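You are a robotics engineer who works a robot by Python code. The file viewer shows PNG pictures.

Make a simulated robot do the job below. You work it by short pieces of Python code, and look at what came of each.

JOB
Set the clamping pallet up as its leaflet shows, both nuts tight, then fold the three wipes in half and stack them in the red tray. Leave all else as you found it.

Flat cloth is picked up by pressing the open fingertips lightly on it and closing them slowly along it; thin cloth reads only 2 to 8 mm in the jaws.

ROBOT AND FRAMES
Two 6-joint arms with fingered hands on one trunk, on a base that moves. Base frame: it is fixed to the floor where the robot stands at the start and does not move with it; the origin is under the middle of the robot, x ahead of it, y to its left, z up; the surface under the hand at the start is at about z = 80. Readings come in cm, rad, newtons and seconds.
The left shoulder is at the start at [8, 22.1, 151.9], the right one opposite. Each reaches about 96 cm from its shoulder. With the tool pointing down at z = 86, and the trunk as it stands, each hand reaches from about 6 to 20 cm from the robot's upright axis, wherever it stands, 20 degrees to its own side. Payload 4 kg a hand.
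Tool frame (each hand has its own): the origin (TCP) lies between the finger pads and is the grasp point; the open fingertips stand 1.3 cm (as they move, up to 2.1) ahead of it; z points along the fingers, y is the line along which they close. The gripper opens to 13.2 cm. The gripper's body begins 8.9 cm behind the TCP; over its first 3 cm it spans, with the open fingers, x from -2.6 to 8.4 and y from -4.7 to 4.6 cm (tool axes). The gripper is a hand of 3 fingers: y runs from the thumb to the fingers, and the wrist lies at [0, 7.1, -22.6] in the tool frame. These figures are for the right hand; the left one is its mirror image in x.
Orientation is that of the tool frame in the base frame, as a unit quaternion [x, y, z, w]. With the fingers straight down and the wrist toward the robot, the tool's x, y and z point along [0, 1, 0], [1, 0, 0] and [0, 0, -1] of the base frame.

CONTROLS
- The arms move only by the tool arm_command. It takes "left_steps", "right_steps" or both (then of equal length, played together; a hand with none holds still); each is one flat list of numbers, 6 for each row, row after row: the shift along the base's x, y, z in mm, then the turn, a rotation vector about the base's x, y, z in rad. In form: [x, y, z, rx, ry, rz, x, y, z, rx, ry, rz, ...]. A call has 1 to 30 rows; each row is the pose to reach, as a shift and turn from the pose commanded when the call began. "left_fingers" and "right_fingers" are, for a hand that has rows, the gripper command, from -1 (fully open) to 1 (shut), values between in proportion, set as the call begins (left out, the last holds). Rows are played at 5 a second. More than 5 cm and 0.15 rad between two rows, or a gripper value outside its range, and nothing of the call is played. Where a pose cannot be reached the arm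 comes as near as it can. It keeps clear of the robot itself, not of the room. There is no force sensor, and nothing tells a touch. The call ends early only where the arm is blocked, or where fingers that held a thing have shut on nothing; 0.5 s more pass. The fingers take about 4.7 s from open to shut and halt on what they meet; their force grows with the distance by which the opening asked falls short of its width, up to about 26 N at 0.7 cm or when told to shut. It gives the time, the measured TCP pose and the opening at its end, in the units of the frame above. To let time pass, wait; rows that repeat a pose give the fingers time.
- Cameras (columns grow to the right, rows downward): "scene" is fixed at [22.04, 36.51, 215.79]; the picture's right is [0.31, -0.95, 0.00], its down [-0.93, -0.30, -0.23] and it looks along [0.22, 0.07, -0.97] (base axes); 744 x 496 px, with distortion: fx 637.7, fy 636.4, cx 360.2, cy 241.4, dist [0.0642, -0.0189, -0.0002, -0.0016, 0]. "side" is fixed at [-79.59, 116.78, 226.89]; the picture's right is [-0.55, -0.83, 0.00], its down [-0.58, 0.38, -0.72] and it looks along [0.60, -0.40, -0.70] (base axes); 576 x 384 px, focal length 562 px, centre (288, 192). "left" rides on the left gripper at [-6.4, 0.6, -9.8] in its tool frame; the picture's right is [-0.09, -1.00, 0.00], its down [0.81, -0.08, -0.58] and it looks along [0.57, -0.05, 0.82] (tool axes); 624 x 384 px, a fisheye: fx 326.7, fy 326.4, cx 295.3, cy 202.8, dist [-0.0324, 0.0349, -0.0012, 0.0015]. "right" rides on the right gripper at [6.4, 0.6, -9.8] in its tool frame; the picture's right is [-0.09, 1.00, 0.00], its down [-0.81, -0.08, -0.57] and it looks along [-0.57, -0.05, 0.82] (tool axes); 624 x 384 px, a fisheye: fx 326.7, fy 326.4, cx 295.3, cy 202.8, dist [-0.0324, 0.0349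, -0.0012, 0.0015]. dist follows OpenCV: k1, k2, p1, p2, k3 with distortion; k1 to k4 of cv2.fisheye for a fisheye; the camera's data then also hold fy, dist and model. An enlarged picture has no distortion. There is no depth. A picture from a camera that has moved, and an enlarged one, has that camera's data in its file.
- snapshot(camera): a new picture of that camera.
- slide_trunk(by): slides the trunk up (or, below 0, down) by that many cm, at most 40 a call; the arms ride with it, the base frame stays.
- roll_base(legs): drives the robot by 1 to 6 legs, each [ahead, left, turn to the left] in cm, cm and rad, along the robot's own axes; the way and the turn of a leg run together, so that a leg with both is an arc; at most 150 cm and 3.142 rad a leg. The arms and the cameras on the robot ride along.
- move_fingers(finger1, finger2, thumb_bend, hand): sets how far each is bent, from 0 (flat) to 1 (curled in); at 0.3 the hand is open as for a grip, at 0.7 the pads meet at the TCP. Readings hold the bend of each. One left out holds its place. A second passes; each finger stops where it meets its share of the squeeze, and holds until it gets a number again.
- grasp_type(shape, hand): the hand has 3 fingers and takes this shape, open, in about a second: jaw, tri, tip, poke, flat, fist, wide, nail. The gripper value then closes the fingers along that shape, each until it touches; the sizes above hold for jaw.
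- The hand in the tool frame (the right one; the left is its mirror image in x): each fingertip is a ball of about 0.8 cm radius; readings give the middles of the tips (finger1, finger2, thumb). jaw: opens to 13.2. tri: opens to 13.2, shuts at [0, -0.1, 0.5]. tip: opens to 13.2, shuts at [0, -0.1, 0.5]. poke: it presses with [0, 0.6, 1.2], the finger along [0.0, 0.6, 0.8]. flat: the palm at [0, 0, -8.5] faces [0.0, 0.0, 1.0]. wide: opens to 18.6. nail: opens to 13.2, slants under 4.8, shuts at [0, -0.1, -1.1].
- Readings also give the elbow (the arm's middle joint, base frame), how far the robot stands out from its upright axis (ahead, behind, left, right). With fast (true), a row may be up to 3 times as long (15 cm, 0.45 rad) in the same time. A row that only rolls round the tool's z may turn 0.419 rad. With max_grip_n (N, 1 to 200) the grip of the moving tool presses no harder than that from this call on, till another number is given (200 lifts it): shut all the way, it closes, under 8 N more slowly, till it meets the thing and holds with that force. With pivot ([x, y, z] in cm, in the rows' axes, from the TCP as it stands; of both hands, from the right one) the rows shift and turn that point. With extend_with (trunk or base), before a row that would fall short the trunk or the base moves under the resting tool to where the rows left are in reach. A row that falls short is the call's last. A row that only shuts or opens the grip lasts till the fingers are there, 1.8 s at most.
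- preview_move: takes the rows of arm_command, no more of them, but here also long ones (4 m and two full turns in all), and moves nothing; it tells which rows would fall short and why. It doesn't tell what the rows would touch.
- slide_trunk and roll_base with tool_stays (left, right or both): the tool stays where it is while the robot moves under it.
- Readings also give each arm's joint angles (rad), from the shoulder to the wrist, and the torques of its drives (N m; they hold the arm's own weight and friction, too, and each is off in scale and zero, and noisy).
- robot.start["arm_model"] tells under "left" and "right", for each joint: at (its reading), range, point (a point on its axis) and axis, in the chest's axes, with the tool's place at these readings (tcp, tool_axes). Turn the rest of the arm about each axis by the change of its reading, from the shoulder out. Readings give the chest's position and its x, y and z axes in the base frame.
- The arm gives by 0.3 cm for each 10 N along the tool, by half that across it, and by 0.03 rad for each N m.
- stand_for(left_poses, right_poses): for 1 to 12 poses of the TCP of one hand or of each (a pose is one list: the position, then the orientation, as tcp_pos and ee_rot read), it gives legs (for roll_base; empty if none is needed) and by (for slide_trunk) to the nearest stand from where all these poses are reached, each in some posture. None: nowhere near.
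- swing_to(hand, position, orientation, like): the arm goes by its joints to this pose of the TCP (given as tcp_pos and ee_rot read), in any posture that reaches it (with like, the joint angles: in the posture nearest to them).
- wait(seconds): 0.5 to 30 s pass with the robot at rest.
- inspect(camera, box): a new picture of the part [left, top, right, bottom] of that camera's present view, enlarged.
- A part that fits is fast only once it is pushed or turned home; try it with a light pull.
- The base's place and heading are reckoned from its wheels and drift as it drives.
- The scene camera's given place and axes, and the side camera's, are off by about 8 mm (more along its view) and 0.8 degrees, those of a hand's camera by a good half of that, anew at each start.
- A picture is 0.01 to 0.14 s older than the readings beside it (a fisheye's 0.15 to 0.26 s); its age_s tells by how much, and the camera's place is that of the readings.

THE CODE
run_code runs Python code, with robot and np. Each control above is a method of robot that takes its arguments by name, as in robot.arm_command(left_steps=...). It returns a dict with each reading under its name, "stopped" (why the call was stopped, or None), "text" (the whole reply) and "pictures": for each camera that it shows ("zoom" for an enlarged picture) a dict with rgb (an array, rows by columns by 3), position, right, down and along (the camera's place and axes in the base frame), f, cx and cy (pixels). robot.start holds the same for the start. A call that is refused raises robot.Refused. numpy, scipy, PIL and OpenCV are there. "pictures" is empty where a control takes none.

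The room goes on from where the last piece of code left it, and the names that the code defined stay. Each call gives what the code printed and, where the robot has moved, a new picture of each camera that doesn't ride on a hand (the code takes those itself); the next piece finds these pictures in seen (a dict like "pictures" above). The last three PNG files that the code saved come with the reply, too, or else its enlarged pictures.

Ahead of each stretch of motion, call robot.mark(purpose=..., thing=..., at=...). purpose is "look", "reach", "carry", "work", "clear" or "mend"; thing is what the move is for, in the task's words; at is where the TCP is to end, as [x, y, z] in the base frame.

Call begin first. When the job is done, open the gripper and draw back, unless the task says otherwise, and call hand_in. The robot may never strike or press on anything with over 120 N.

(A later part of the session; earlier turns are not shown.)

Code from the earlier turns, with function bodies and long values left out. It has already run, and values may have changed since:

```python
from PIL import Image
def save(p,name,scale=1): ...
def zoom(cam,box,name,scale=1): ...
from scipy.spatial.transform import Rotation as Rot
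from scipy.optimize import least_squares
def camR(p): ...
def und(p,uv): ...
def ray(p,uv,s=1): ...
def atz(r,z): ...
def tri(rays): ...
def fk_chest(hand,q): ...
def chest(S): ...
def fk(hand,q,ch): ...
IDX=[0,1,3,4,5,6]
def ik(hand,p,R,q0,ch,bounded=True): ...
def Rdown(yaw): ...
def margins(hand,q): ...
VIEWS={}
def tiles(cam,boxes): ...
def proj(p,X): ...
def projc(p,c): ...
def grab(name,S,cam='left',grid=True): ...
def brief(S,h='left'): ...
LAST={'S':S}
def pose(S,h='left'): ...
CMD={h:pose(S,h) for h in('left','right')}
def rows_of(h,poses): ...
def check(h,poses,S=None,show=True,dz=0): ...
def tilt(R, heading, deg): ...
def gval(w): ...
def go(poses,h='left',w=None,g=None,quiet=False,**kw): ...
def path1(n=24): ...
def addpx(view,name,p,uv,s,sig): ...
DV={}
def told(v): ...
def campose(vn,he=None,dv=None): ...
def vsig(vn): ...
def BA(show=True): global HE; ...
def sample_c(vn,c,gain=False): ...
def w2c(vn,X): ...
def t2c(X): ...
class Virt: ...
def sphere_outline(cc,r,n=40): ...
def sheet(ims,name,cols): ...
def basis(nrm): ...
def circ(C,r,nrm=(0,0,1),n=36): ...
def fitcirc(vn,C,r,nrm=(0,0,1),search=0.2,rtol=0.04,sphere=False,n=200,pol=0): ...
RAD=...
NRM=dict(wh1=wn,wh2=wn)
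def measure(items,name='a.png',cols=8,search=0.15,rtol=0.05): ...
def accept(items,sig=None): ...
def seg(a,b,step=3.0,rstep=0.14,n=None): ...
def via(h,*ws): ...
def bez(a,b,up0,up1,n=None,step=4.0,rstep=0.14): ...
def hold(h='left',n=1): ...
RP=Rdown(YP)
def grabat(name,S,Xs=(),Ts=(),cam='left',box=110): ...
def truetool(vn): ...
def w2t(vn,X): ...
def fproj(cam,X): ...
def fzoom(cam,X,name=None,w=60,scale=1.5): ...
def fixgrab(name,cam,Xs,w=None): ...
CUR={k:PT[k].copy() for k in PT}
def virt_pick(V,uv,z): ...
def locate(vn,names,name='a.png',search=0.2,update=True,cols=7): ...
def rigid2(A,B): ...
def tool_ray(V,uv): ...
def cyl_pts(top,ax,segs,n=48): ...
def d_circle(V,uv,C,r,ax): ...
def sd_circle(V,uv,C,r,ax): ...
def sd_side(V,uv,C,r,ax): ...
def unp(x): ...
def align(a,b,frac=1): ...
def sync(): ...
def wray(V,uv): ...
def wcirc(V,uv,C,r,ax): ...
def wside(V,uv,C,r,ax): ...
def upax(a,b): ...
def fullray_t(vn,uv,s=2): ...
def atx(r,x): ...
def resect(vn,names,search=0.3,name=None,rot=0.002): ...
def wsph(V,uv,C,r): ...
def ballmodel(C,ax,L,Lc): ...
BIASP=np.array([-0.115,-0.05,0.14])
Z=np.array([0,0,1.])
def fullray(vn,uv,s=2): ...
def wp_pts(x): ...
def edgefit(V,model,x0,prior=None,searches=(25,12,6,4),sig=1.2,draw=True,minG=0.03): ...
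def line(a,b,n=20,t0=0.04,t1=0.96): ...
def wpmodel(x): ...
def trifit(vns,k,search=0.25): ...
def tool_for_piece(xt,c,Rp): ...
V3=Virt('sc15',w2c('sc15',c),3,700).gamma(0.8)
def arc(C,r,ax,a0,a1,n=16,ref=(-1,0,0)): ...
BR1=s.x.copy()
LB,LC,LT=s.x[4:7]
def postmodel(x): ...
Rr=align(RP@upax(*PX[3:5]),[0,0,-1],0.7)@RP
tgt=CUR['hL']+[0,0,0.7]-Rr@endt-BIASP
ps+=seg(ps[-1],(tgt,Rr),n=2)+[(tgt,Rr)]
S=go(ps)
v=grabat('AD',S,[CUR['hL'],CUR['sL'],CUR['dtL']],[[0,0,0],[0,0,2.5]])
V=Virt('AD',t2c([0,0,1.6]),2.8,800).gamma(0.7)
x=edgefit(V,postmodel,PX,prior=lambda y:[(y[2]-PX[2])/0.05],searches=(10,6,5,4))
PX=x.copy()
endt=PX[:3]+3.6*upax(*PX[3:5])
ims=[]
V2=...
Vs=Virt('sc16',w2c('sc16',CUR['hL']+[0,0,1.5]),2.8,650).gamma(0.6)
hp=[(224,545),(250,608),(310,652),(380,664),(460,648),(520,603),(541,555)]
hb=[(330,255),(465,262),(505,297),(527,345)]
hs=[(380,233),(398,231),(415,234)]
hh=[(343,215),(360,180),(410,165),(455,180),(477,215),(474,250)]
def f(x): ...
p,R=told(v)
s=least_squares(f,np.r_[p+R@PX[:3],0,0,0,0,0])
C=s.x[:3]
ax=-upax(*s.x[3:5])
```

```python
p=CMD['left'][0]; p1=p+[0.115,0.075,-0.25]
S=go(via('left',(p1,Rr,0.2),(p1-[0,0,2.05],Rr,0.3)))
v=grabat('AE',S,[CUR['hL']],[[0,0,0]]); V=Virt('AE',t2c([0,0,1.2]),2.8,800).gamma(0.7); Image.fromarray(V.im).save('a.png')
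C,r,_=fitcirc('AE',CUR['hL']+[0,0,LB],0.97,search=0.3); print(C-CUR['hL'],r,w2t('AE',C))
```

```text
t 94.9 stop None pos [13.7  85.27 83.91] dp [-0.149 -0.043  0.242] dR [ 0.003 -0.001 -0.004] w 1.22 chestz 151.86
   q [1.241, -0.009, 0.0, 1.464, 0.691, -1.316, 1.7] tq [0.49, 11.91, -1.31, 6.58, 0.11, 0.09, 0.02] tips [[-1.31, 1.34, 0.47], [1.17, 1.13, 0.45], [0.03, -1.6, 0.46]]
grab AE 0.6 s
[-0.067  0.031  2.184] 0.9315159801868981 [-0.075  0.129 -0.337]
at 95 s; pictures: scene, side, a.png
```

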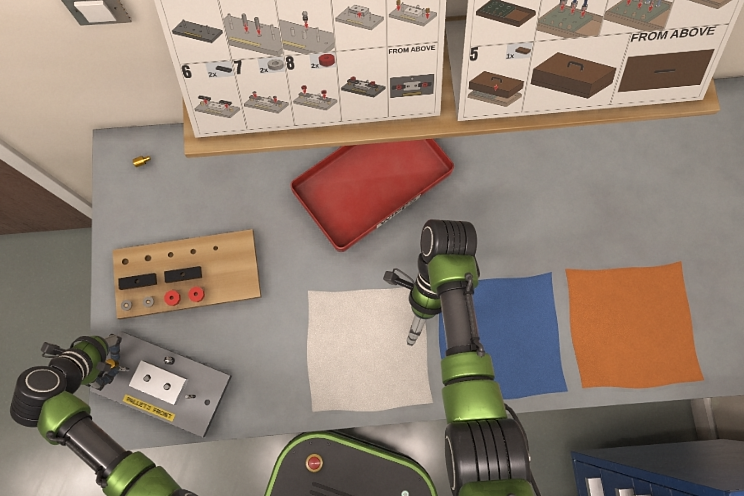

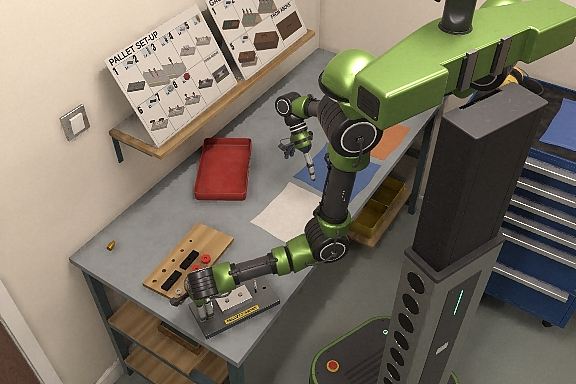

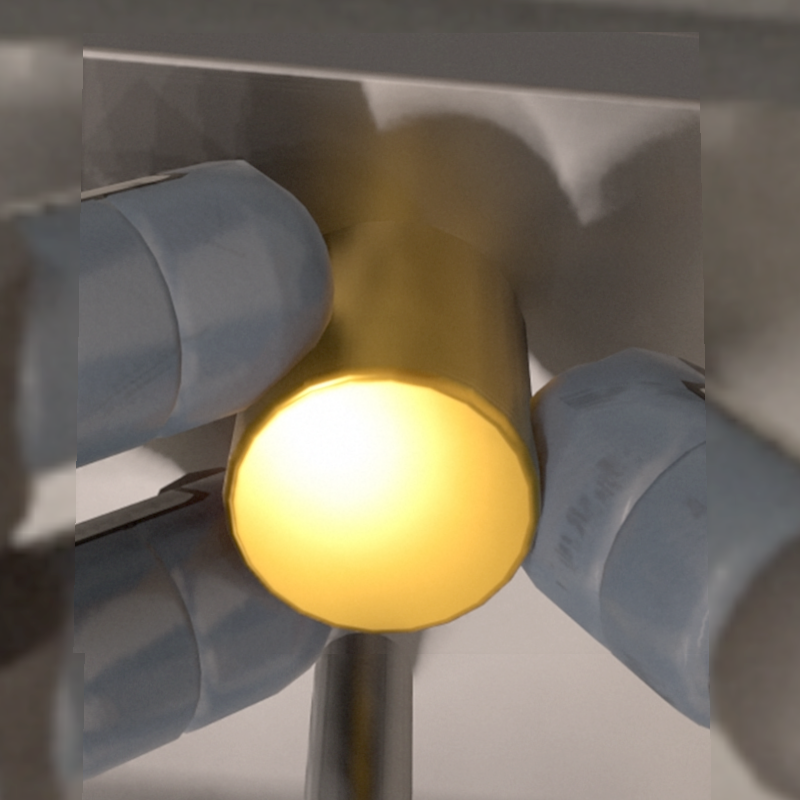

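```python
robot.mark(purpose='clear',thing='first brass post',at=list(CMD['left'][0]))
S=go(hold(),w=3.4)
# pinch between finger 2 and thumb
f2=np.array([1.19,1.62,0.5]); th=np.array([0,-1.83,0.42]); a_t=(f2-th)/np.linalg.norm(f2-th); mid_t=(f2+th)/2+a_t*0.04
z_t=np.array([0,0,1.]); z_t-=a_t*(z_t@a_t); z_t/=np.linalg.norm(z_t); s_t=np.cross(a_t,z_t); print(a_t,s_t,mid_t)
def Rpick(alpha,lean=0):
    s=np.array([np.cos(BR1[3]),np.sin(BR1[3]),0]); al=np.radians(alpha)
    z=np.sin(al)*s-np.cos(al)*Z; sx=np.cos(al)*s+np.sin(al)*Z; a=np.cross(z,sx)
    R=np.c_[sx,a,z]@np.c_[s_t,a_t,z_t].T
    return Rot.from_rotvec(s*np.radians(lean)).as_matrix()@R
def Rplace(alpha,head):
    al=np.radians(alpha); h=np.array([np.cos(np.radians(head)),np.sin(np.radians(head)),0])
    z=-np.sin(al)*Z+np.cos(al)*h; sx=-np.cos(al)*Z-np.sin(al)*h; a=np.cross(z,sx)
    return np.c_[sx,a,z]@np.c_[s_t,a_t,z_t].T
PIN=BR1[:3]+0.95*np.array([np.cos(BR1[3]),np.sin(BR1[3]),0])
ch=chest(S); q0=np.array(S['left_joint angles'])
for al in(0,8):
  for dz in(-20,-25,-30,-35,-40):
    R=Rpick(al); q,e=ik('left',PIN-R@mid_t,R,[0.7,0.9,0,0.5,0.3,-0.9,2.6],(ch[0]+[0,0,dz],ch[1]),False); print('pick',al,dz,q[IDX],round(e,2),np.round(fk('left',q,(ch[0]+[0,0,dz],ch[1]))[2][3]))
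for dz in(0,-15,-30):
  for head in(30,45,60,75,90):
    R=Rplace(10,head); best=[]
    for seed in([0.3,-0.3,0,1.8,1.5,-1.2,1.0],[0,-0.5,0,1.8,0.5,-1.2,2.5],[0,-0.5,0,1.8,-1.5,1.2,2.5],[0.5,-0.5,0,1.8,2.5,-1.2,1.5]):
        q,e=ik('left',CUR['hR']+[0,0,1.3]-R@mid_t,R,seed,(ch[0]+[0,0,dz],ch[1]),False)
        if e<0.05 and not any(np.allclose(q,b,atol=.05) for b in best): best.append(q)
    print('place',dz,head,[ (q[IDX],round(margins('left',q).min(),2)) for q in best])
```

```text
t 96.1 stop None pos [13.69 85.26 83.71] dp [-0.159 -0.053  0.042] dR [ 0.003 -0.001 -0.004] w 3.4 chestz 151.86
   q [1.241, -0.009, 0.0, 1.459, 0.693, -1.312, 1.696] tq [0.95, 13.63, -1.3, 7.62, 0.26, 0.02, -0.01] tips [[-1.27, 2.41, 0.49], [1.19, 2.5, 0.52], [-0.06, -2.61, 0.39]]
[0.326 0.945 0.022] [ 0.945 -0.326  0.   ] [ 0.608 -0.067  0.461]
pick 0 -20 [ 0.688  1.078  0.212  0.347 -0.551  2.618] 3.45 [ 21.  73. 118.]
pick 0 -25 [ 0.689  1.149  0.212  0.305 -0.656  2.67 ] 2.15 [ 22.  73. 115.]
pick 0 -30 [ 0.69   1.22   0.212  0.275 -0.757  2.709] 1.14 [ 23.  74. 113.]
pick 0 -35 [ 0.69   1.292  0.212  0.254 -0.852  2.741] 0.41 [ 23.  74. 110.]
pick 0 -40 [ 0.691  1.31   0.321  0.23  -0.99   2.781] 0.0 [ 23.  74. 106.]
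pick 8 -20 [ 0.728  1.07   0.212  0.567 -0.57   2.49 ] 3.59 [ 20.  74. 117.]
pick 8 -25 [ 0.731  1.14   0.212  0.51  -0.671  2.563] 2.26 [ 21.  74. 115.]
pick 8 -30 [ 0.733  1.212  0.212  0.468 -0.768  2.621] 1.23 [ 22.  75. 112.]
pick 8 -35 [ 0.735  1.283  0.212  0.436 -0.858  2.669] 0.46 [ 22.  75. 110.]
pick 8 -40 [ 0.735  1.312  0.299  0.399 -0.981  2.731] 0.0 [ 22.  76. 106.]
place 0 30 [(array([-1.042, -0.75 ,  1.265,  1.122,  0.938,  0.933]), np.float64(0.4)), (array([ 2.102, -0.452,  1.265,  0.833, -1.77 , -1.108]), np.float64(-0.23))]
place 0 45 [(array([-0.79 , -0.671,  1.298,  1.211,  0.899,  0.801]), np.float64(0.48)), (array([-0.785, -0.671,  1.298, -1.936, -0.896,  3.944]), np.float64(-0.94)), (array([ 2.357, -0.562,  1.298,  0.829, -1.715, -1.162]), np.float64(-0.49))]
place 0 60 [(array([ 2.052, -0.661,  1.299,  1.269, -1.358, -1.067]), np.float64(-0.18)), (array([ 2.058, -0.661,  1.299, -1.877,  1.361,  2.073]), np.float64(-0.19)), (array([-1.088, -0.573,  1.299,  4.868, -1.236, -2.49 ]), np.float64(-2.01))]
place 0 75 [(array([-0.789, -0.465,  1.27 ,  1.728,  1.223,  0.565]), np.float64(0.69)), (array([-0.791, -0.465,  1.27 , -1.412, -1.224,  3.706]), np.float64(-0.7)), (array([ 2.352, -0.742,  1.27 , -1.88 ,  1.345,  1.961]), np.float64(-0.48)), (array([ 2.35 , -0.742,  1.27 ,  1.263, -1.345, -1.181]), np.float64(-0.48))]
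place 0 90 [(array([-0.627, -0.347,  1.21 ,  1.809,  1.307,  0.52 ]), np.float64(0.7)), (array([-0.628, -0.347,  1.21 , -1.332, -1.308,  3.661]), np.float64(-0.66)), (array([ 2.514, -0.804,  1.211, -1.762,  1.272,  1.85 ]), np.float64(-0.65)), (array([ 2.513, -0.804,  1.21 ,  1.381, -1.271, -1.292]), np.float64(-0.65))]
place -15 30 [(array([-1.042, -1.096,  1.915,  4.5  , -0.838, -2.58 ]), np.float64(-1.64)), (array([-1.042, -1.096,  1.915, -1.783, -0.838,  3.703]), np.float64(-0.7)), (array([-1.043, -1.096,  1.915,  1.36 ,  0.839,  0.561]), np.float64(0.06)), (array([ 2.1  , -0.705,  1.915,  0.94 , -2.023, -0.783]), np.float64(-0.23))]
place -15 45 [(array([-0.794, -0.986,  1.944,  1.494,  0.828,  0.373]), np.float64(0.17)), (array([-0.789, -0.986,  1.944, -1.651, -0.824,  3.515]), np.float64(-0.51)), (array([ 2.353, -0.841,  1.944,  0.907, -1.951, -0.872]), np.float64(-0.49))]
place -15 60 [(array([-1.083, -0.856,  1.945, -1.308, -1.308,  3.42 ]), np.float64(-0.42)), (array([ 2.057, -0.972,  1.945, -5.068, -1.471,  5.535]), np.float64(-2.53)), (array([ 2.057, -0.972,  1.945,  1.215, -1.471, -0.748]), np.float64(-0.19))]
place -15 75 [(array([-0.788, -0.721,  1.919,  1.85 ,  1.308,  0.161]), np.float64(0.43)), (array([-0.789, -0.72 ,  1.919, -1.291, -1.309,  3.303]), np.float64(-0.3))]
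place -15 90 [(array([-0.627, -0.581,  1.868,  1.894,  1.425,  0.104]), np.float64(0.57)), (array([-0.628, -0.581,  1.868, -1.247, -1.426,  3.246]), np.float64(-0.24))]
place -30 30 [(array([ 2.099, -0.826,  2.407,  1.138, -2.212, -0.407]), np.float64(-0.23)), (array([-1.043, -1.394,  2.407, -1.603, -0.815,  3.44 ]), np.float64(-0.44))]
place -30 45 [(array([-0.793, -1.229,  2.443, -1.414, -0.838,  3.169]), np.float64(-0.17)), (array([-0.798, -1.23 ,  2.443, -4.555,  0.842,  6.312]), np.float64(-3.31)), (array([ 2.35 , -1.018,  2.443,  1.047, -2.131, -0.57 ]), np.float64(-0.48))]
place -30 60 [(array([ 2.062, -1.21 ,  2.445,  1.2  , -1.568, -0.504]), np.float64(-0.19)), (array([ 2.067, -1.21 ,  2.445, -1.943,  1.573,  2.635]), np.float64(-0.2)), (array([-1.077, -1.038,  2.445,  5.042, -1.396, -3.175]), np.float64(-2.18))]
place -30 75 [(array([-0.788, -0.847,  2.413, -1.218, -1.423,  2.946]), np.float64(0.06)), (array([ 2.353, -1.377,  2.413,  1.193, -1.52 , -0.699]), np.float64(-0.49))]
place -30 90 [(array([-0.627, -0.662,  2.351, -1.217, -1.561,  2.865]), np.float64(0.14)), (array([ 2.514, -1.513,  2.351,  1.273, -1.378, -0.86 ]), np.float64(-0.65))]
at 96 s; pictures: scene, side
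```

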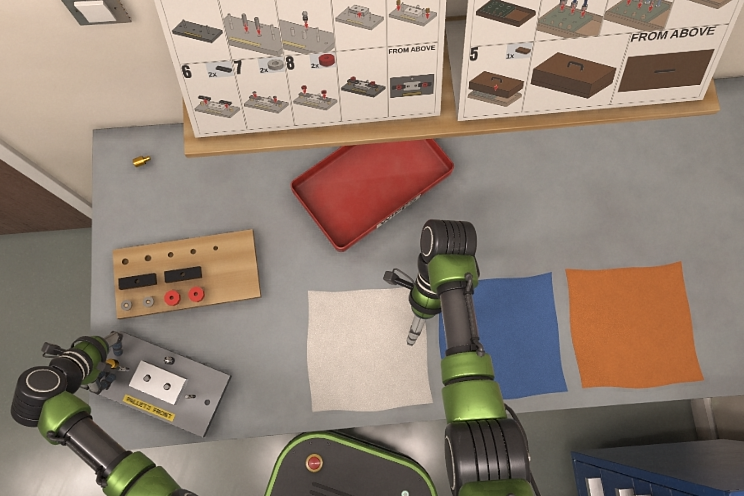

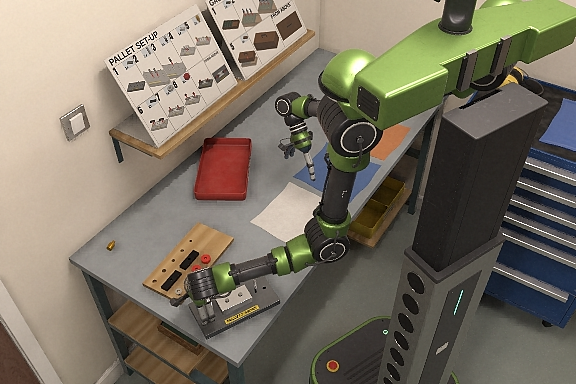

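```python
f1=np.array([-1.19,1.62,0.5]); a_t=(f1-th)/np.linalg.norm(f1-th); mid_t=(f1+th)/2+a_t*0.04
z_t=np.array([0,0,1.]); z_t-=a_t*(z_t@a_t); z_t/=np.linalg.norm(z_t); s_t=np.cross(a_t,z_t); print(a_t,s_t,mid_t)
uP=np.array([np.cos(BR1[3]),np.sin(BR1[3]),0]); PIN=BR1[:3]+0.65*uP
def uv(p): return np.round([p[0]*.9205+p[1]*.3907,-p[0]*.3907+p[1]*.9205,p[2]],1)
b0=np.array([-13.21,28.64]); ch=chest(S)
def chest_at(bx,by,hd,dz):
    R=Rot.from_rotvec([0,0,np.radians(hd)]).as_matrix(); return (np.array([bx,by,dz])+R@(ch[0]-np.r_[b0,0]),R@ch[1])
for al in(35,40,45):
  for dz in(0,-4,-8,-12):
    R=Rpick(al); c2=chest_at(-5.8,42.3,-25,dz); q,e=ik('left',PIN-R@mid_t,R,[1.5,0.6,0,0.7,2.1,1.0,0.9],c2,False); j=fk('left',q,c2)[2]; print('pick',al,dz,q[IDX],round(e,2),'elbow',uv(j[3]),'wrist',uv(j[5]))
for dz in(0,-8):
  for head in(100,115,130):
    R=Rplace(40,head); c2=chest_at(-19,21.4,0,dz)
    q,e=ik('left',CUR['hR']+[0,0,1.5]-R@mid_t,R,[0.2,-0.3,0,1.8,1.3,-1.0,1.3],c2,False); j=fk('left',q,c2)[2]; print('place',dz,head,q[IDX],round(e,2),'elbow',uv(j[3]),'wrist',uv(j[5]))
for dz in(-4,-8):
  for k,yaw,z in(('st1',207,82.9),('st2',207,82.9),('w1',176,83),('n2',176,83.3),('sR',176,85.5),('sL',176,85.5)):
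    q,e=ik('left',np.r_[CUR[k][:2],z],Rdown(yaw),[0.7,0.4,0,1,0.4,-1,2.4],chest_at(-19,21.4,0,dz),False); print(dz,k,q[IDX],round(e,2))
```

```text
[-0.326  0.945  0.022] [0.945 0.326 0.   ] [-0.608 -0.067  0.461]
pick 35 0 [ 1.336  0.72   0.211  4.06   0.438 -0.385] 1.85 elbow [ 56.9  63.4 126.2] wrist [ 79.1  75.4 102.8]
pick 35 -4 [ 1.349  0.692  0.376  3.889  0.595 -0.19 ] 0.0 elbow [ 56.1  63.3 121.5] wrist [ 80.7  77.1 101.7]
pick 35 -8 [1.349 0.551 0.766 3.706 0.793 0.047] 0.0 elbow [ 52.6  61.3 113.9] wrist [ 80.7  77.1 101.7]
pick 35 -12 [1.348 0.502 0.969 3.639 0.926 0.15 ] 0.0 elbow [ 51.3  60.6 108.8] wrist [ 80.7  77.1 101.7]
pick 40 0 [ 1.361  0.712  0.211  4.177  0.479 -0.463] 2.53 elbow [ 56.4  63.9 126. ] wrist [ 78.   76.4 102.3]
pick 40 -4 [ 1.376  0.761  0.211  4.103  0.578 -0.379] 0.51 elbow [ 57.2  64.9 123.4] wrist [ 79.7  78.3 101. ]
pick 40 -8 [ 1.38   0.591  0.664  3.848  0.79  -0.051] 0.0 elbow [ 53.3  62.6 114.9] wrist [ 80.1  78.8 100.7]
pick 40 -12 [1.38  0.525 0.9   3.757 0.924 0.088] 0.0 elbow [ 51.6  61.6 109.4] wrist [ 80.1  78.8 100.7]
pick 45 0 [ 1.385  0.703  0.211  4.273  0.519 -0.517] 3.28 elbow [ 55.9  64.3 125.7] wrist [ 77.   77.2 101.9]
pick 45 -4 [ 1.4    0.75   0.211  4.202  0.614 -0.435] 1.27 elbow [ 56.7  65.3 123. ] wrist [ 78.5  79.1 100.4]
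pick 45 -8 [ 1.409  0.654  0.51   4.007  0.781 -0.178] 0.0 elbow [ 54.4  64.1 116.5] wrist [79.6 80.3 99.5]
pick 45 -12 [1.409 0.556 0.812 3.878 0.923 0.017] 0.0 elbow [ 52.1  62.6 110.1] wrist [79.6 80.3 99.5]
place 0 100 [ 0.037 -0.312  1.414  1.676  0.943  1.02 ] 0.0 elbow [ -0.8  47.1 115. ] wrist [26.2 36.9 96.2]
place 0 115 [ 0.03  -0.18   1.307  1.787  1.185  1.037] 0.0 elbow [  3.8  45.4 114.3] wrist [31.1 34.8 96.2]
place 0 130 [ 0.07  -0.042  1.17   1.867  1.379  1.088] 0.0 elbow [  8.7  43.6 114.3] wrist [36.4 34.1 96.2]
place -8 100 [ 0.037 -0.409  1.741  1.834  0.986  0.745] 0.0 elbow [ -4.1  48.4 107.9] wrist [26.2 36.9 96.2]
place -8 115 [ 0.03  -0.274  1.643  1.874  1.247  0.787] 0.0 elbow [  0.6  46.7 106.7] wrist [31.1 34.8 96.2]
place -8 130 [ 0.07  -0.138  1.524  1.905  1.459  0.841] 0.0 elbow [  5.3  44.8 106.2] wrist [36.4 34.1 96.2]
-4 st1 [ 0.85   0.521  0.809  0.376 -0.705  2.552] 0.0
-4 st2 [ 0.678  0.411  0.987  0.202 -0.722  2.828] 0.0
-4 w1 [ 0.983  0.488  0.867  0.687 -1.077  1.839] 0.0
-4 n2 [ 0.717  0.293  1.176  0.566 -1.014  2.161] 0.0
-4 sR [ 0.977 -0.223  1.834  0.62  -1.277  2.011] 0.0
-4 sL [ 1.15   0.137  1.451  0.665 -1.363  1.854] 0.0
-8 st1 [ 0.85   0.476  1.004  0.324 -0.846  2.625] 0.0
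-8 st2 [ 0.678  0.381  1.152  0.177 -0.855  2.864] 0.0
-8 w1 [ 0.982  0.449  1.051  0.645 -1.191  1.937] 0.0
-8 n2 [ 0.717  0.274  1.32   0.53  -1.121  2.235] 0.0
-8 sR [ 0.977 -0.225  1.951  0.604 -1.372  2.08 ] 0.0
-8 sL [ 1.15   0.133  1.572  0.653 -1.456  1.927] 0.0
at 96 s; pictures: none, as the robot has not moved
```

```python
def xy(u,v): return np.array([u*.9205-v*.3907,u*.3907+v*.9205])
for px in((660,700),(720,740),(575,728),(262,525),(325,680),(645,640)):
    r_=fullray('side',np.array(px)/3.84+[40,200],1); print(px,[uv(atz(r_,z)) for z in(50,35,20)])
print('leg',[uv(atz(fullray('side',np.array(px)/3.84+[40,200],1),74)) for px in((722,705),(765,715),(783,700))])
for (bu,bv,hd,dz) in((14,42,-22,-4),(13,41,-22,-5),(14,39,-22,-5)):
    c2=chest_at(*xy(bu,bv),hd,dz); print(bu,bv,hd,dz,xy(bu,bv))
    for al in(45,48):
        R=Rpick(al); q=np.array([1.4,0.6,0,0.7,0.9,-0.8,2.9]); out=[]
        for off in(np.zeros(3),3*Z,-4*R[:,2],6*Z):
            q,e=ik('left',PIN-R@mid_t+off,R,q,c2,False); out.append(f'{q[[3,4,5,6]]} e{e:.1f}')
        print('  ',al,*out)
```

```text
(660, 700) [array([43. , 77.1, 50. ]), array([49. , 71.9, 35. ]), array([55. , 66.7, 20. ])]
(720, 740) [array([36.4, 77.1, 50. ]), array([41.9, 72. , 35. ]), array([47.3, 66.8, 20. ])]
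(575, 728) [array([47.5, 83.1, 50. ]), array([53.9, 78.4, 35. ]), array([60.3, 73.7, 20. ])]
(262, 525) [array([84.7, 83.7, 50. ]), array([94.2, 79. , 35. ]), array([103.8,  74.4,  20. ])]
(325, 680) [array([68.7, 91.6, 50. ]), array([76.9, 87.6, 35. ]), array([85.1, 83.7, 20. ])]
(645, 640) [array([47.7, 73.4, 50. ]), array([54.1, 67.9, 35. ]), array([60.5, 62.4, 20. ])]
leg [array([29.3, 83.2, 74. ]), array([26.1, 82.1, 74. ]), array([25.7, 80.4, 74. ])]
14 42 -22 -4 [-3.522 44.131]
   45 [ 0.439  0.956 -0.711  2.845] e0.0 [ 0.736  0.807 -0.83   3.052] e0.0 [ 0.649  0.845 -0.839  2.969] e0.0 [ 0.913  0.733 -0.921  3.167] e0.0
   48 [ 0.212  1.13  -0.684  2.66 ] e0.2 [-0.233  1.378 -0.627  2.349] e0.0 [-0.098  1.256 -0.682  2.454] e0.0 [-0.433  1.477 -0.617  2.227] e0.0
13 41 -22 -5 [-4.052 42.82 ]
   45 [ 0.319  0.995 -0.693  2.79 ] e0.0 [ 0.689  0.809 -0.834  3.046] e0.0 [ 0.589  0.851 -0.836  2.957] e0.0 [ 0.874  0.733 -0.928  3.165] e0.0
   48 [ 0.212  1.106 -0.687  2.688] e0.4 [-0.179  1.306 -0.642  2.433] e0.0 [-0.009  1.176 -0.709  2.555] e0.0 [-0.391  1.41  -0.626  2.304] e0.0
14 39 -22 -5 [-2.35  41.369]
   45 [ 0.212  1.05  -0.691  2.689] e0.1 [ 0.663  0.826 -0.854  3.   ] e0.0 [ 0.541  0.873 -0.85   2.903] e0.0 [ 0.854  0.751 -0.949  3.121] e0.0
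   48 [ 0.212  1.098 -0.712  2.667] e0.6 [-0.141  1.26  -0.677  2.455] e0.0 [ 0.106  1.102 -0.764  2.622] e0.0 [-0.367  1.365 -0.655  2.322] e0.0
at 96 s; pictures: none, as the robot has not moved
```

```python
nb=xy(15.5,40); HD=-22
R=Rpick(46); c2=chest_at(*nb,HD,-5); q,e=ik('left',PIN-R@mid_t,R,[1.4,0.6,0,0.7,0.9,-0.8,2.9],c2,False); print(q,e)
Rh=Rot.from_rotvec([0,0,np.radians(-14)]).as_matrix()@R
ph=PIN-R@mid_t-5*R[:,2]+np.r_[xy(-4,0),3.0]+[0,0,5]     # before the trunk sinks
c2=chest_at(*nb,HD,0); q,e=ik('left',ph,Rh,q,c2,False); print('hover',uv(ph),q,e)
Rz=Rot.from_rotvec([0,0,np.radians(-HD)]).as_matrix()
p_now=np.r_[b0,0]+Rz@(ph-np.r_[nb,0]); R_now=Rz@Rh; print(p_now,uv(p_now))
p=CMD['left'][0]
ps=via('left',(p+[0,0.2,2.2],Rr,1.2),(p+[0,0.8,5],Rr,2.8)); ps+=bez(ps[-1],(p_now,R_now),[0,2,3],[0,-3,0],step=4)
r_=check('left',ps,show=False); print(len(ps),[round(q[6],2) for q,e in r_],max(e for q,e in r_))
print(robot.preview_move(left_steps=rows_of('left',ps))['text'])
d=nb-b0; th_=np.radians(HD); v_=Rot.from_rotvec([0,0,-th_/2]).apply(np.r_[d,0])[:2]/(np.sin(th_/2)/(th_/2)); print('leg',v_,th_)
print('right tcp after',uv(np.r_[nb,0]+Rz.T@(CMD['right'][0]-np.r_[b0,0])))
```

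```text
[ 1.403  0.575  0.     0.546  0.922 -0.795  2.877] 6.42852798457347e-14
hover [85.  72.1 93.3] [ 1.506  0.526  0.     0.84   0.826 -1.203  2.847] 3.403276342271187e-14
[ 13.24  100.449  93.281] [51.4 87.3 93.3]
17 [np.float64(1.73), np.float64(1.75), np.float64(1.77), np.float64(1.8), np.float64(1.86), np.float64(1.94), np.float64(2.03), np.float64(2.13), np.float64(2.22), np.float64(2.32), np.float64(2.41), np.float64(2.5), np.float64(2.59), np.float64(2.66), np.float64(2.73), np.float64(2.79), np.float64(2.85)] 8.306027410382185e-14
every row is in reach
left fingertips at the last pose, as now bent (base frame): [[11.4, 98.3, 92.9], [13.1, 97.8, 94.5], [14.5, 102.4, 92.5]]
leg [ 8.971 16.336] -0.3839724354387525
right tcp after [56.   0.5 92.5]
at 96 s; pictures: scene, side
```

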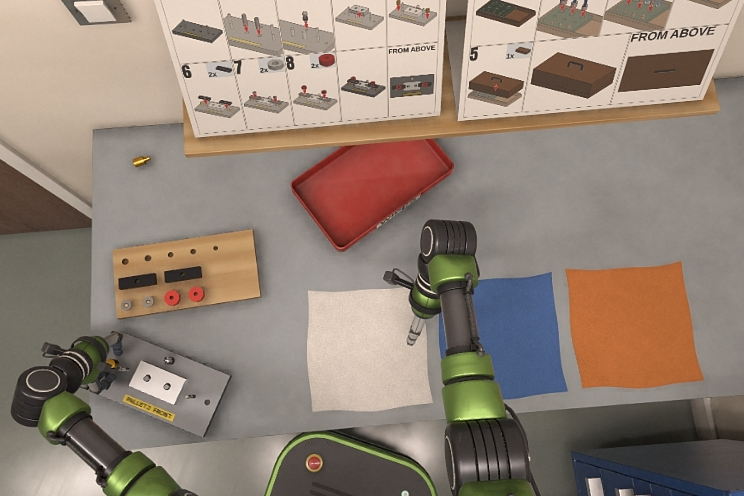

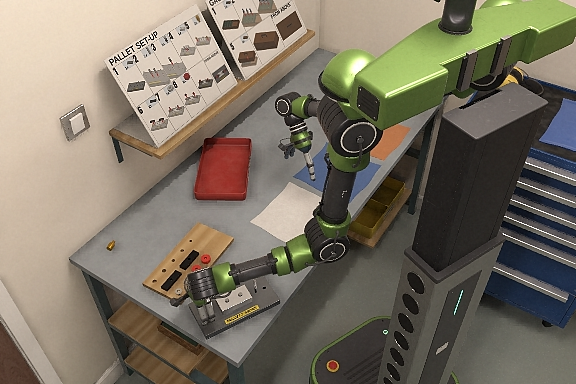

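```python
feet=[atz(fullray('A',px),0) for px in((1172,565),(722,712))]; print(feet)
if min(np.linalg.norm(f_[:2]-[-3,105]) for f_ in feet)>60:
    robot.mark(purpose='mend',thing='fallen brass post',at=list(PIN))
    S=go(ps,w=4.2)
    S=robot.roll_base(legs=[[float(v_[0]),float(v_[1]),float(th_)]]); print(S['stopped'],S['robot x, y, heading'])
    if not S['stopped']:
        S=robot.slide_trunk(by=-5)
    LAST['S']=S; brief(S); brief(S,'right')
    v=grab('BA',S); save(v['full'],'a.png',2)
```

```text
[array([-197.611,  205.858,    0.   ]), array([-32.001, 274.581,   0.   ])]
t 100.0 stop None pos [ 13.06 100.45  93.33] dp [-0.18   0.001  0.049] dR [ 0.001  0.001 -0.005] w 4.22 chestz 151.86
   q [1.513, 0.51, 0.0, 0.878, 0.822, -1.223, 2.852] tq [0.79, 25.74, -1.4, 7.48, 0.35, -0.03, 0.15] tips [[-1.21, 2.93, 0.66], [1.16, 2.89, 0.47], [-0.04, -3.06, 0.35]]
None [-1.87, 42.26, -0.398]
t 103.7 stopped None left [50.41, 98.61, 88.37] [0.851, -0.352, 0.286, 0.263] w 4.22 q [1.513, 0.506, 0.0, 0.883, 0.822, -1.223, 2.852] tq [0.68, 26.61, -1.36, 7.22, 0.47, -0.03, 0.06] tips [[-1.21, 2.93, 0.66], [1.16, 2.89, 0.47], [-0.04, -3.06, 0.35]] chest [-1.19, 42.63, 146.88]
t 103.7 stopped None right [50.93, 21.37, 87.55] [0.832, 0.555, -0.002, -0.001] w 13.2 q [-0.386, 0.703, 0.0, 0.667, 0.272, -2.018, 0.422] tq [-0.13, 20.62, 0.0, 5.98, 0.17, -0.31, -0.11] tips [[1.2, 7.37, 0.5], [-1.27, 7.41, 0.46], [0.04, -7.49, 0.37]] chest [-1.19, 42.63, 146.88]
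grab BA 14.2 s
at 104 s; pictures: scene, side, a.png
```

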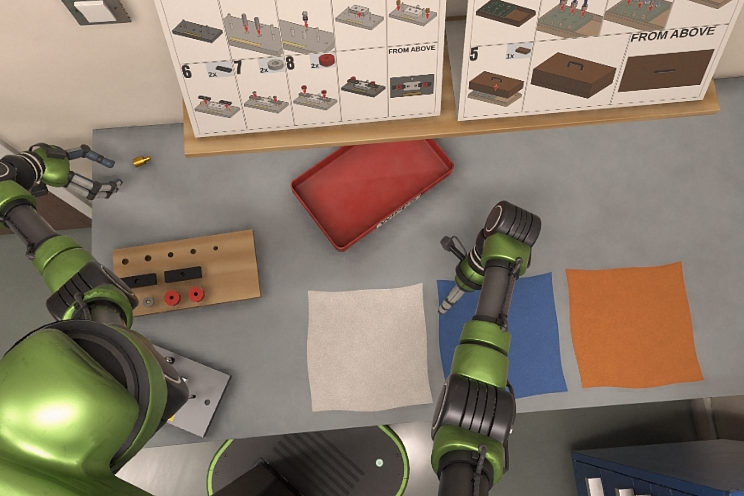

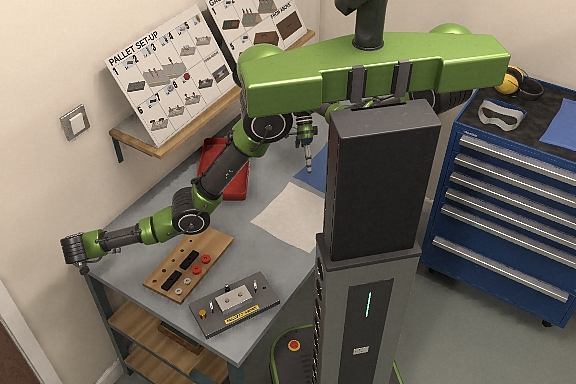

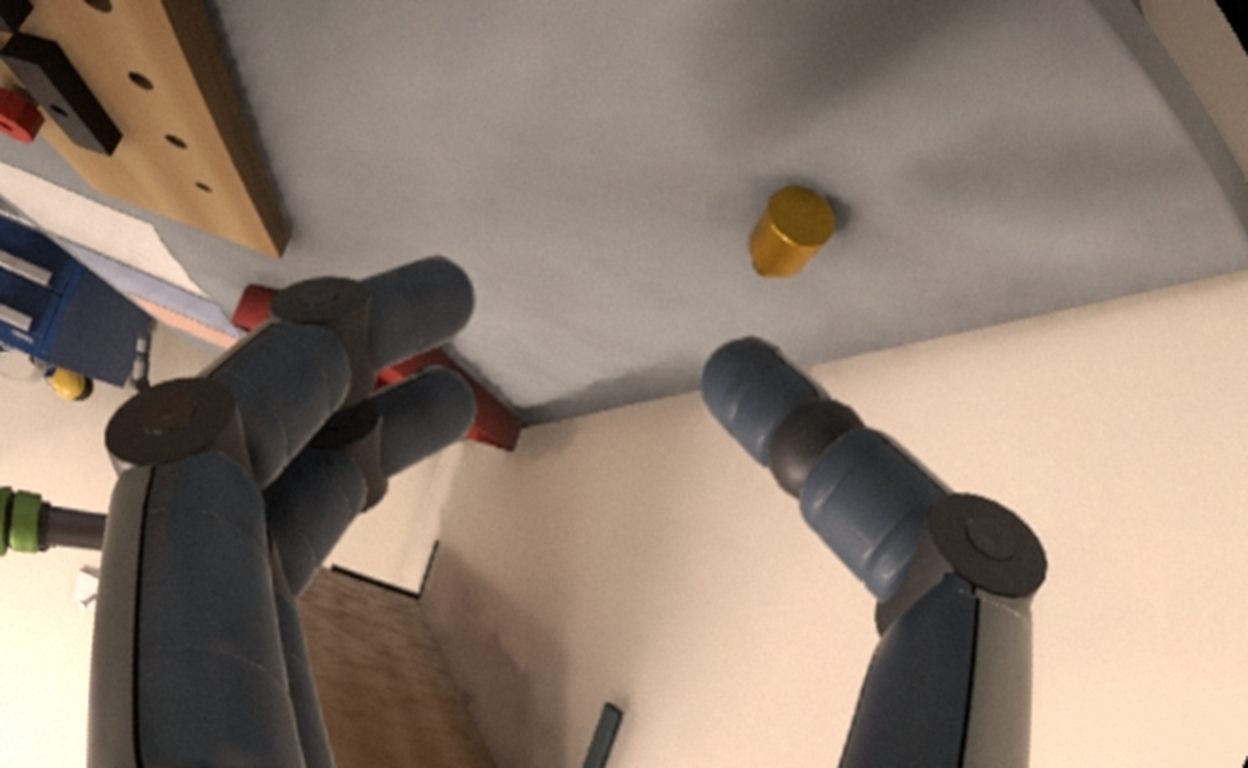

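```python
def vtold(S,h='left'):
    p=robot.snapshot(camera=h)['pictures'][h]
    return told(dict(full=p))
CMD['left']=told(VIEWS['BA']); CMD['right']=pose(S,'right')
v=VIEWS['BA']; v['tiles']+=tiles('left',[[0,0,110,110],[20,40,130,150]])
CUR['b1top']=BR1[:3].copy(); RAD['b1top']=0.97; NRM['b1top']=-uP
def planar_init(vn,picks):
    obs=[(k,und(VIEWS[vn]['full'],(np.array(px,float)+0.5)/2+0.25)[0]) for k,px in picks.items()]
    def f(x):
        p,R=campose(vn,dv=np.r_[x[0],x[1],0,0,0,x[2]]); return np.concatenate([np.cross((CUR[k]-p)@R,d/np.linalg.norm(d)) for k,d in obs])
    s=least_squares(f,[0,0,0]); DV[vn]=np.r_[s.x[0],s.x[1],0,0,0,s.x[2]]; print('init',s.x,np.abs(s.fun).max())
def planar_resect(vn,names,search=0.25,name=None):
    obs=[];ims=[]
    for k in names:
        C,r,im=fitcirc(vn,CUR[k],RAD[k],NRM.get(k,(0,0,1)),search=search,rtol=0.04,sphere=k.startswith('ball')); c=w2c(vn,C)[0]; obs.append((k,c/np.linalg.norm(c),r)); ims.append(im)
    def f(x):
        p,R=campose(vn,dv=x); out=[x/np.array([2,2,.07,.002,.002,.03])]
        for k,d,r in obs:
            c=(CUR[k]-p)@R; out.append((c-d*np.linalg.norm(c))/0.02)
        return np.concatenate(out)
    s=least_squares(f,DV[vn]); DV[vn]=s.x; print(vn,'dv',s.x[:3],s.x[3:]*1000,'res',np.linalg.norm(s.fun[6:].reshape(-1,3),axis=1)*0.02,[round(float(o[2]),3) for o in obs])
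    if name: sheet(ims,name,len(ims))
planar_init('BA',dict(b1top=(802,215),bh3=(140,81),bh4=(176,141),bh5=(204,187),st2=(59,110)))
planar_resect('BA',['b1top','bh3','bh4','bh5'],name='a.png')
def odo_from(vn):
    """rotation and shift that take map points into the told frame"""
    p,R=told(VIEWS[vn]); dv=DV[vn]; Q=Rot.from_rotvec([0,0,dv[5]]).as_matrix()
    return Q.T,p-Q.T@(p+np.r_[dv[:2],0])
Q,t_=odo_from('BA'); print(Q@PIN+t_,PIN)
pt,Rt=truetool('BA'); Vs=None
fixgrab('sc17','scene',[[50,99,88],PIN]); Vs=Virt('sc17',w2c('sc17',pt),5,800).gamma(0.7)
for tp in S['left_fingertips']: Vs.dots(sphere_outline(w2c('sc17',pt+Rt@tp),0.8))
Image.fromarray(Vs.im).save('b.png')
```

```text
init [-0.447  0.546  0.008] 0.03275724985418016
BA dv [-0.446  0.545  0.005] [ 0.176 -0.285 10.433] res [0.002 0.006 0.002 0.004] [0.963, 0.592, 0.59, 0.489]
[56.318 97.704 81.061] [55.88  98.312 81.061]
at 104 s; pictures: a.png, b.png
```

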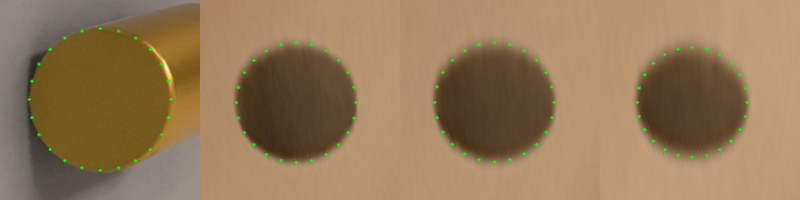

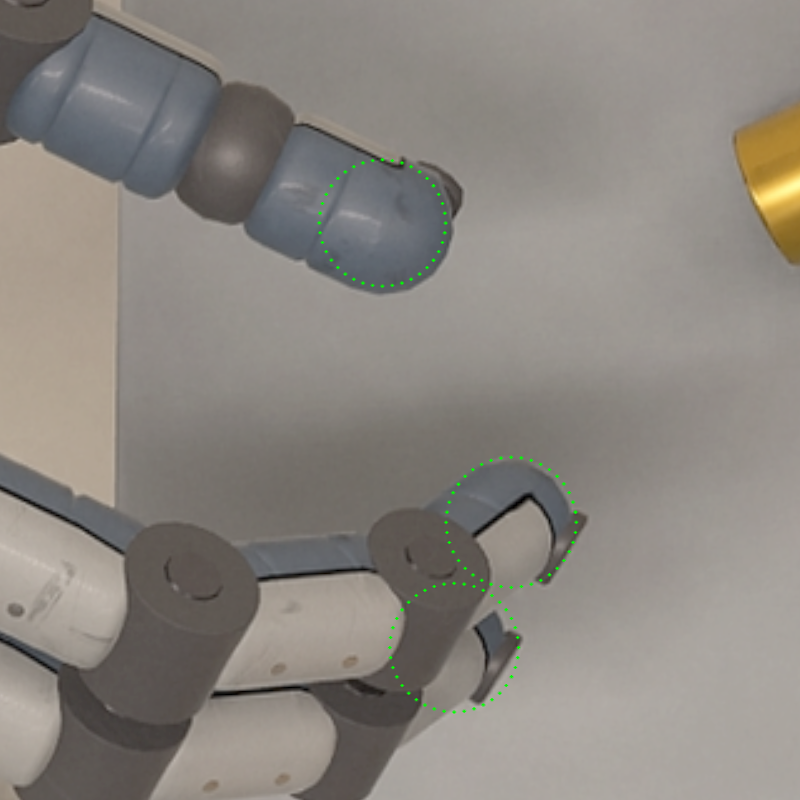

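```python
def M2T(p,R): return Q@np.array(p)+t_,Q@R
Rk=Rpick(46); pk,RkT=M2T(PIN+[0,0,0.13]-Rk@mid_t,Rk)
ps=bez(CMD['left'],(pk+[0,0,1.2]-0.6*RkT[:,2],RkT),[1,0,-0.5],[0,0,1.5]-1.0*RkT[:,2],step=1.6); ps+=seg(ps[-1],(pk,RkT),n=4)+[(pk,RkT)]
r_=check('left',ps,show=False); print(len(ps),[round(float(q[6]),2) for q,e in r_],max(e for q,e in r_))
pv=robot.preview_move(left_steps=rows_of('left',ps))['text']; print(pv)
if pv.startswith('every'):
    S=go(ps,w=2.8)
    v=grabat('BB',S,[],[[-0.6,0,0.5],[0,2,0.5],[0,-2,0.5]]); save(v['full'],'c.png',2)
    def setdv(vn):
        p,R=told(VIEWS[vn]); DV[vn]=np.r_[Q.T@(p-t_)-p,Rot.from_matrix(Q.T).as_rotvec()]
    setdv('BB'); pt,Rt=truetool('BB')
    V=Virt('BB',t2c([-0.4,0,0.5]),3.2,800).gamma(0.7); V.dots(w2c('BB',circ(BR1[:3],.97,uP))); Image.fromarray(V.im).save('a.png')
    fixgrab('sc18','scene',[PIN]); Vs=Virt('sc18',w2c('sc18',PIN),4,800).gamma(0.7)
    for tp in S['left_fingertips']: Vs.dots(sphere_outline(w2c('sc18',pt+Rt@tp),0.8)); d=pt+Rt@tp-BR1[:3]; print('tip along',d@uP,'side',d@np.cross(Z,uP),'up',d[2])
    Image.fromarray(Vs.im).save('b.png')
```

```text
12 [2.87, 2.9, 2.92, 2.94, 2.95, 2.96, 2.96, 2.94, 2.92, 2.9, 2.87, 2.87] 8.56594543566797e-14
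every row is in reach
left fingertips at the last pose, as now bent (base frame): [[54.4, 95.6, 81.4], [56.0, 95.0, 83.1], [58.5, 100.0, 80.9]]
t 106.6 stop None pos [56.57 97.98 81.97] dp [0.087 0.246 0.031] dR [ 0.002 -0.004  0.004] w 2.77 chestz 146.89
   q [1.414, 0.567, 0.0, 0.571, 0.922, -0.806, 2.882] tq [0.38, 22.63, -1.38, 5.6, 0.07, -0.13, 0.02] tips [[-1.24, 2.19, 0.51], [1.14, 2.2, 0.5], [0.01, -2.32, 0.41]]
grab BB 0.6 s
tip along 0.6769444964581902 side -2.253301658942224 up 0.23957147333010198
tip along 2.245677815871301 side -1.4848506507339443 up 1.856098250264779
tip along 0.45953141239230944 side 2.4185924904723994 up 0.04275529629602204
at 107 s; pictures: scene, side, c.png, a.png, b.png
```

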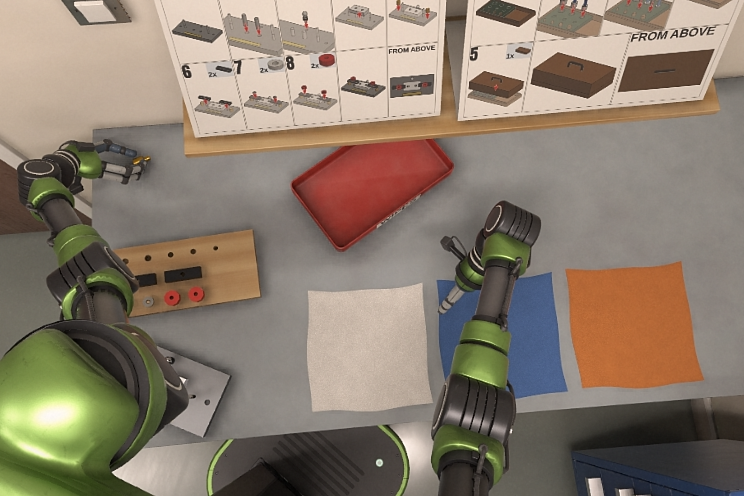

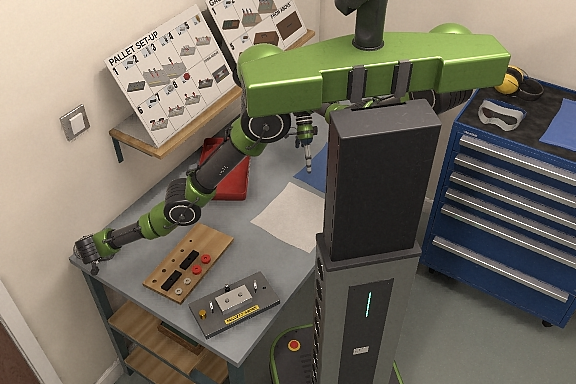

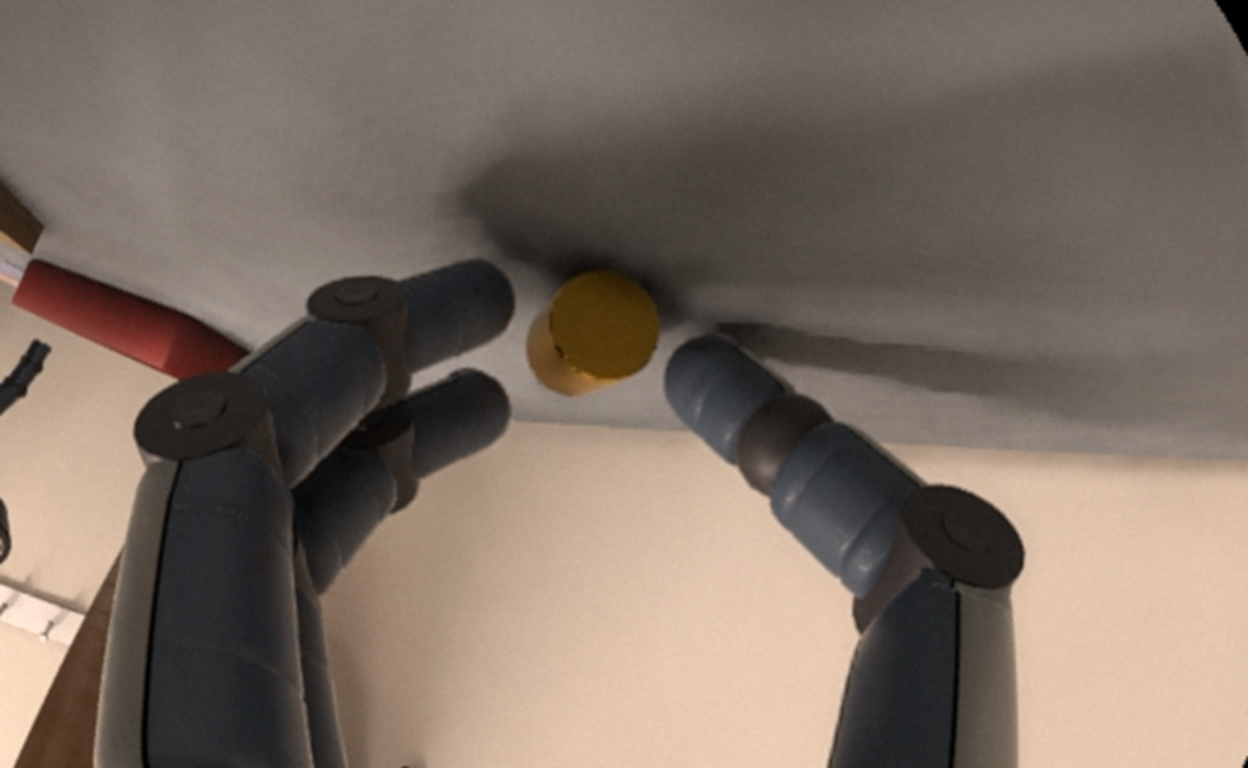

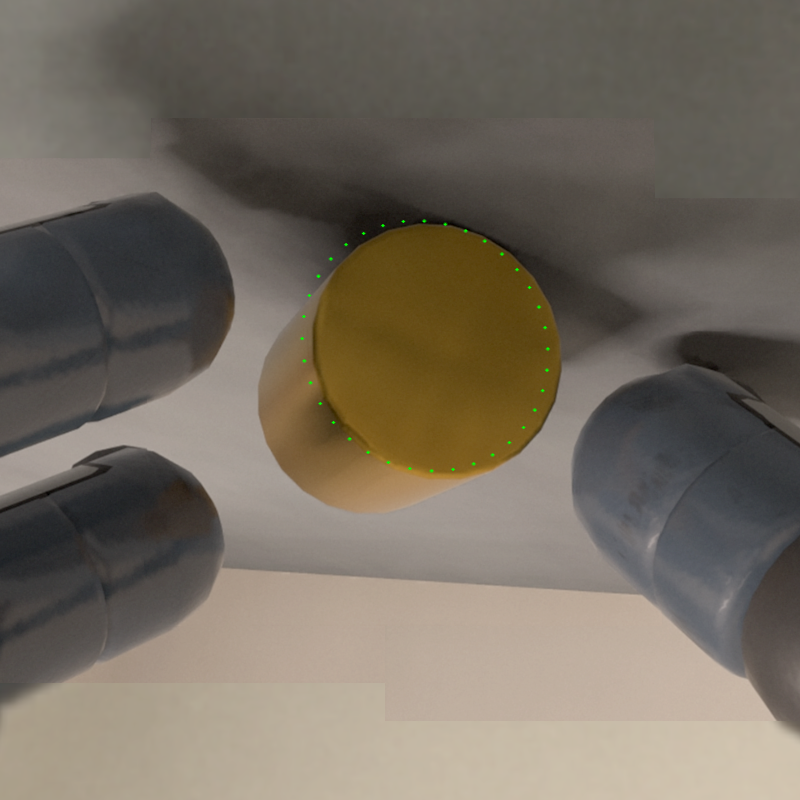

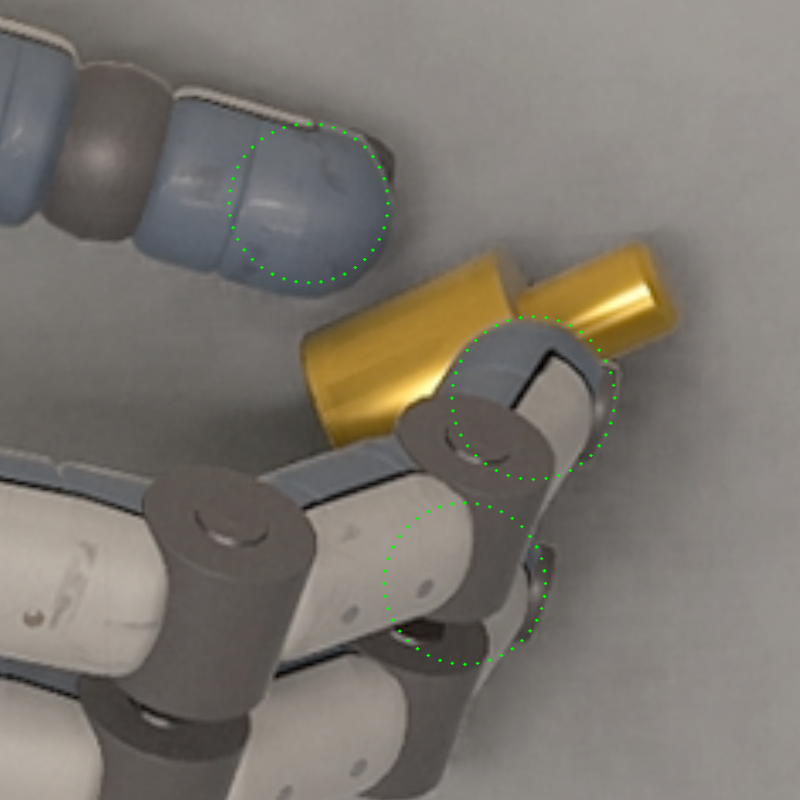

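```python
S=robot.move_fingers(finger1=0.67,thumb_bend=0.664,hand='left'); LAST['S']=S; brief(S); print(S['left_bend'])
v=grabat('BC',S,[],[[-0.6,0,0.5],[0,2,0.5],[0,-2,0.5]]); setdv('BC')
V=Virt('BC',t2c([-0.4,0,0.5]),3.2,700).gamma(0.7)
fixgrab('sc19','scene',[PIN]); Vs=Virt('sc19',w2c('sc19',PIN),4,700).gamma(0.7); sheet([V.im,Vs.im],'a.png',2)
```

```text
t 107.4 stopped None left [56.61, 97.98, 81.96] [0.888, -0.242, 0.32, 0.225] w 2.15 q [1.414, 0.567, 0.0, 0.572, 0.922, -0.806, 2.882] tq [0.41, 23.07, -1.3, 5.08, 0.02, -0.23, -0.04] tips [[-1.25, 1.5, 0.58], [1.14, 2.2, 0.5], [0.02, -1.98, 0.56]] chest [-1.16, 42.63, 146.88]
[0.66, 0.62, 0.65]
grab BC 0.6 s
at 107 s; pictures: scene, side, a.png
```

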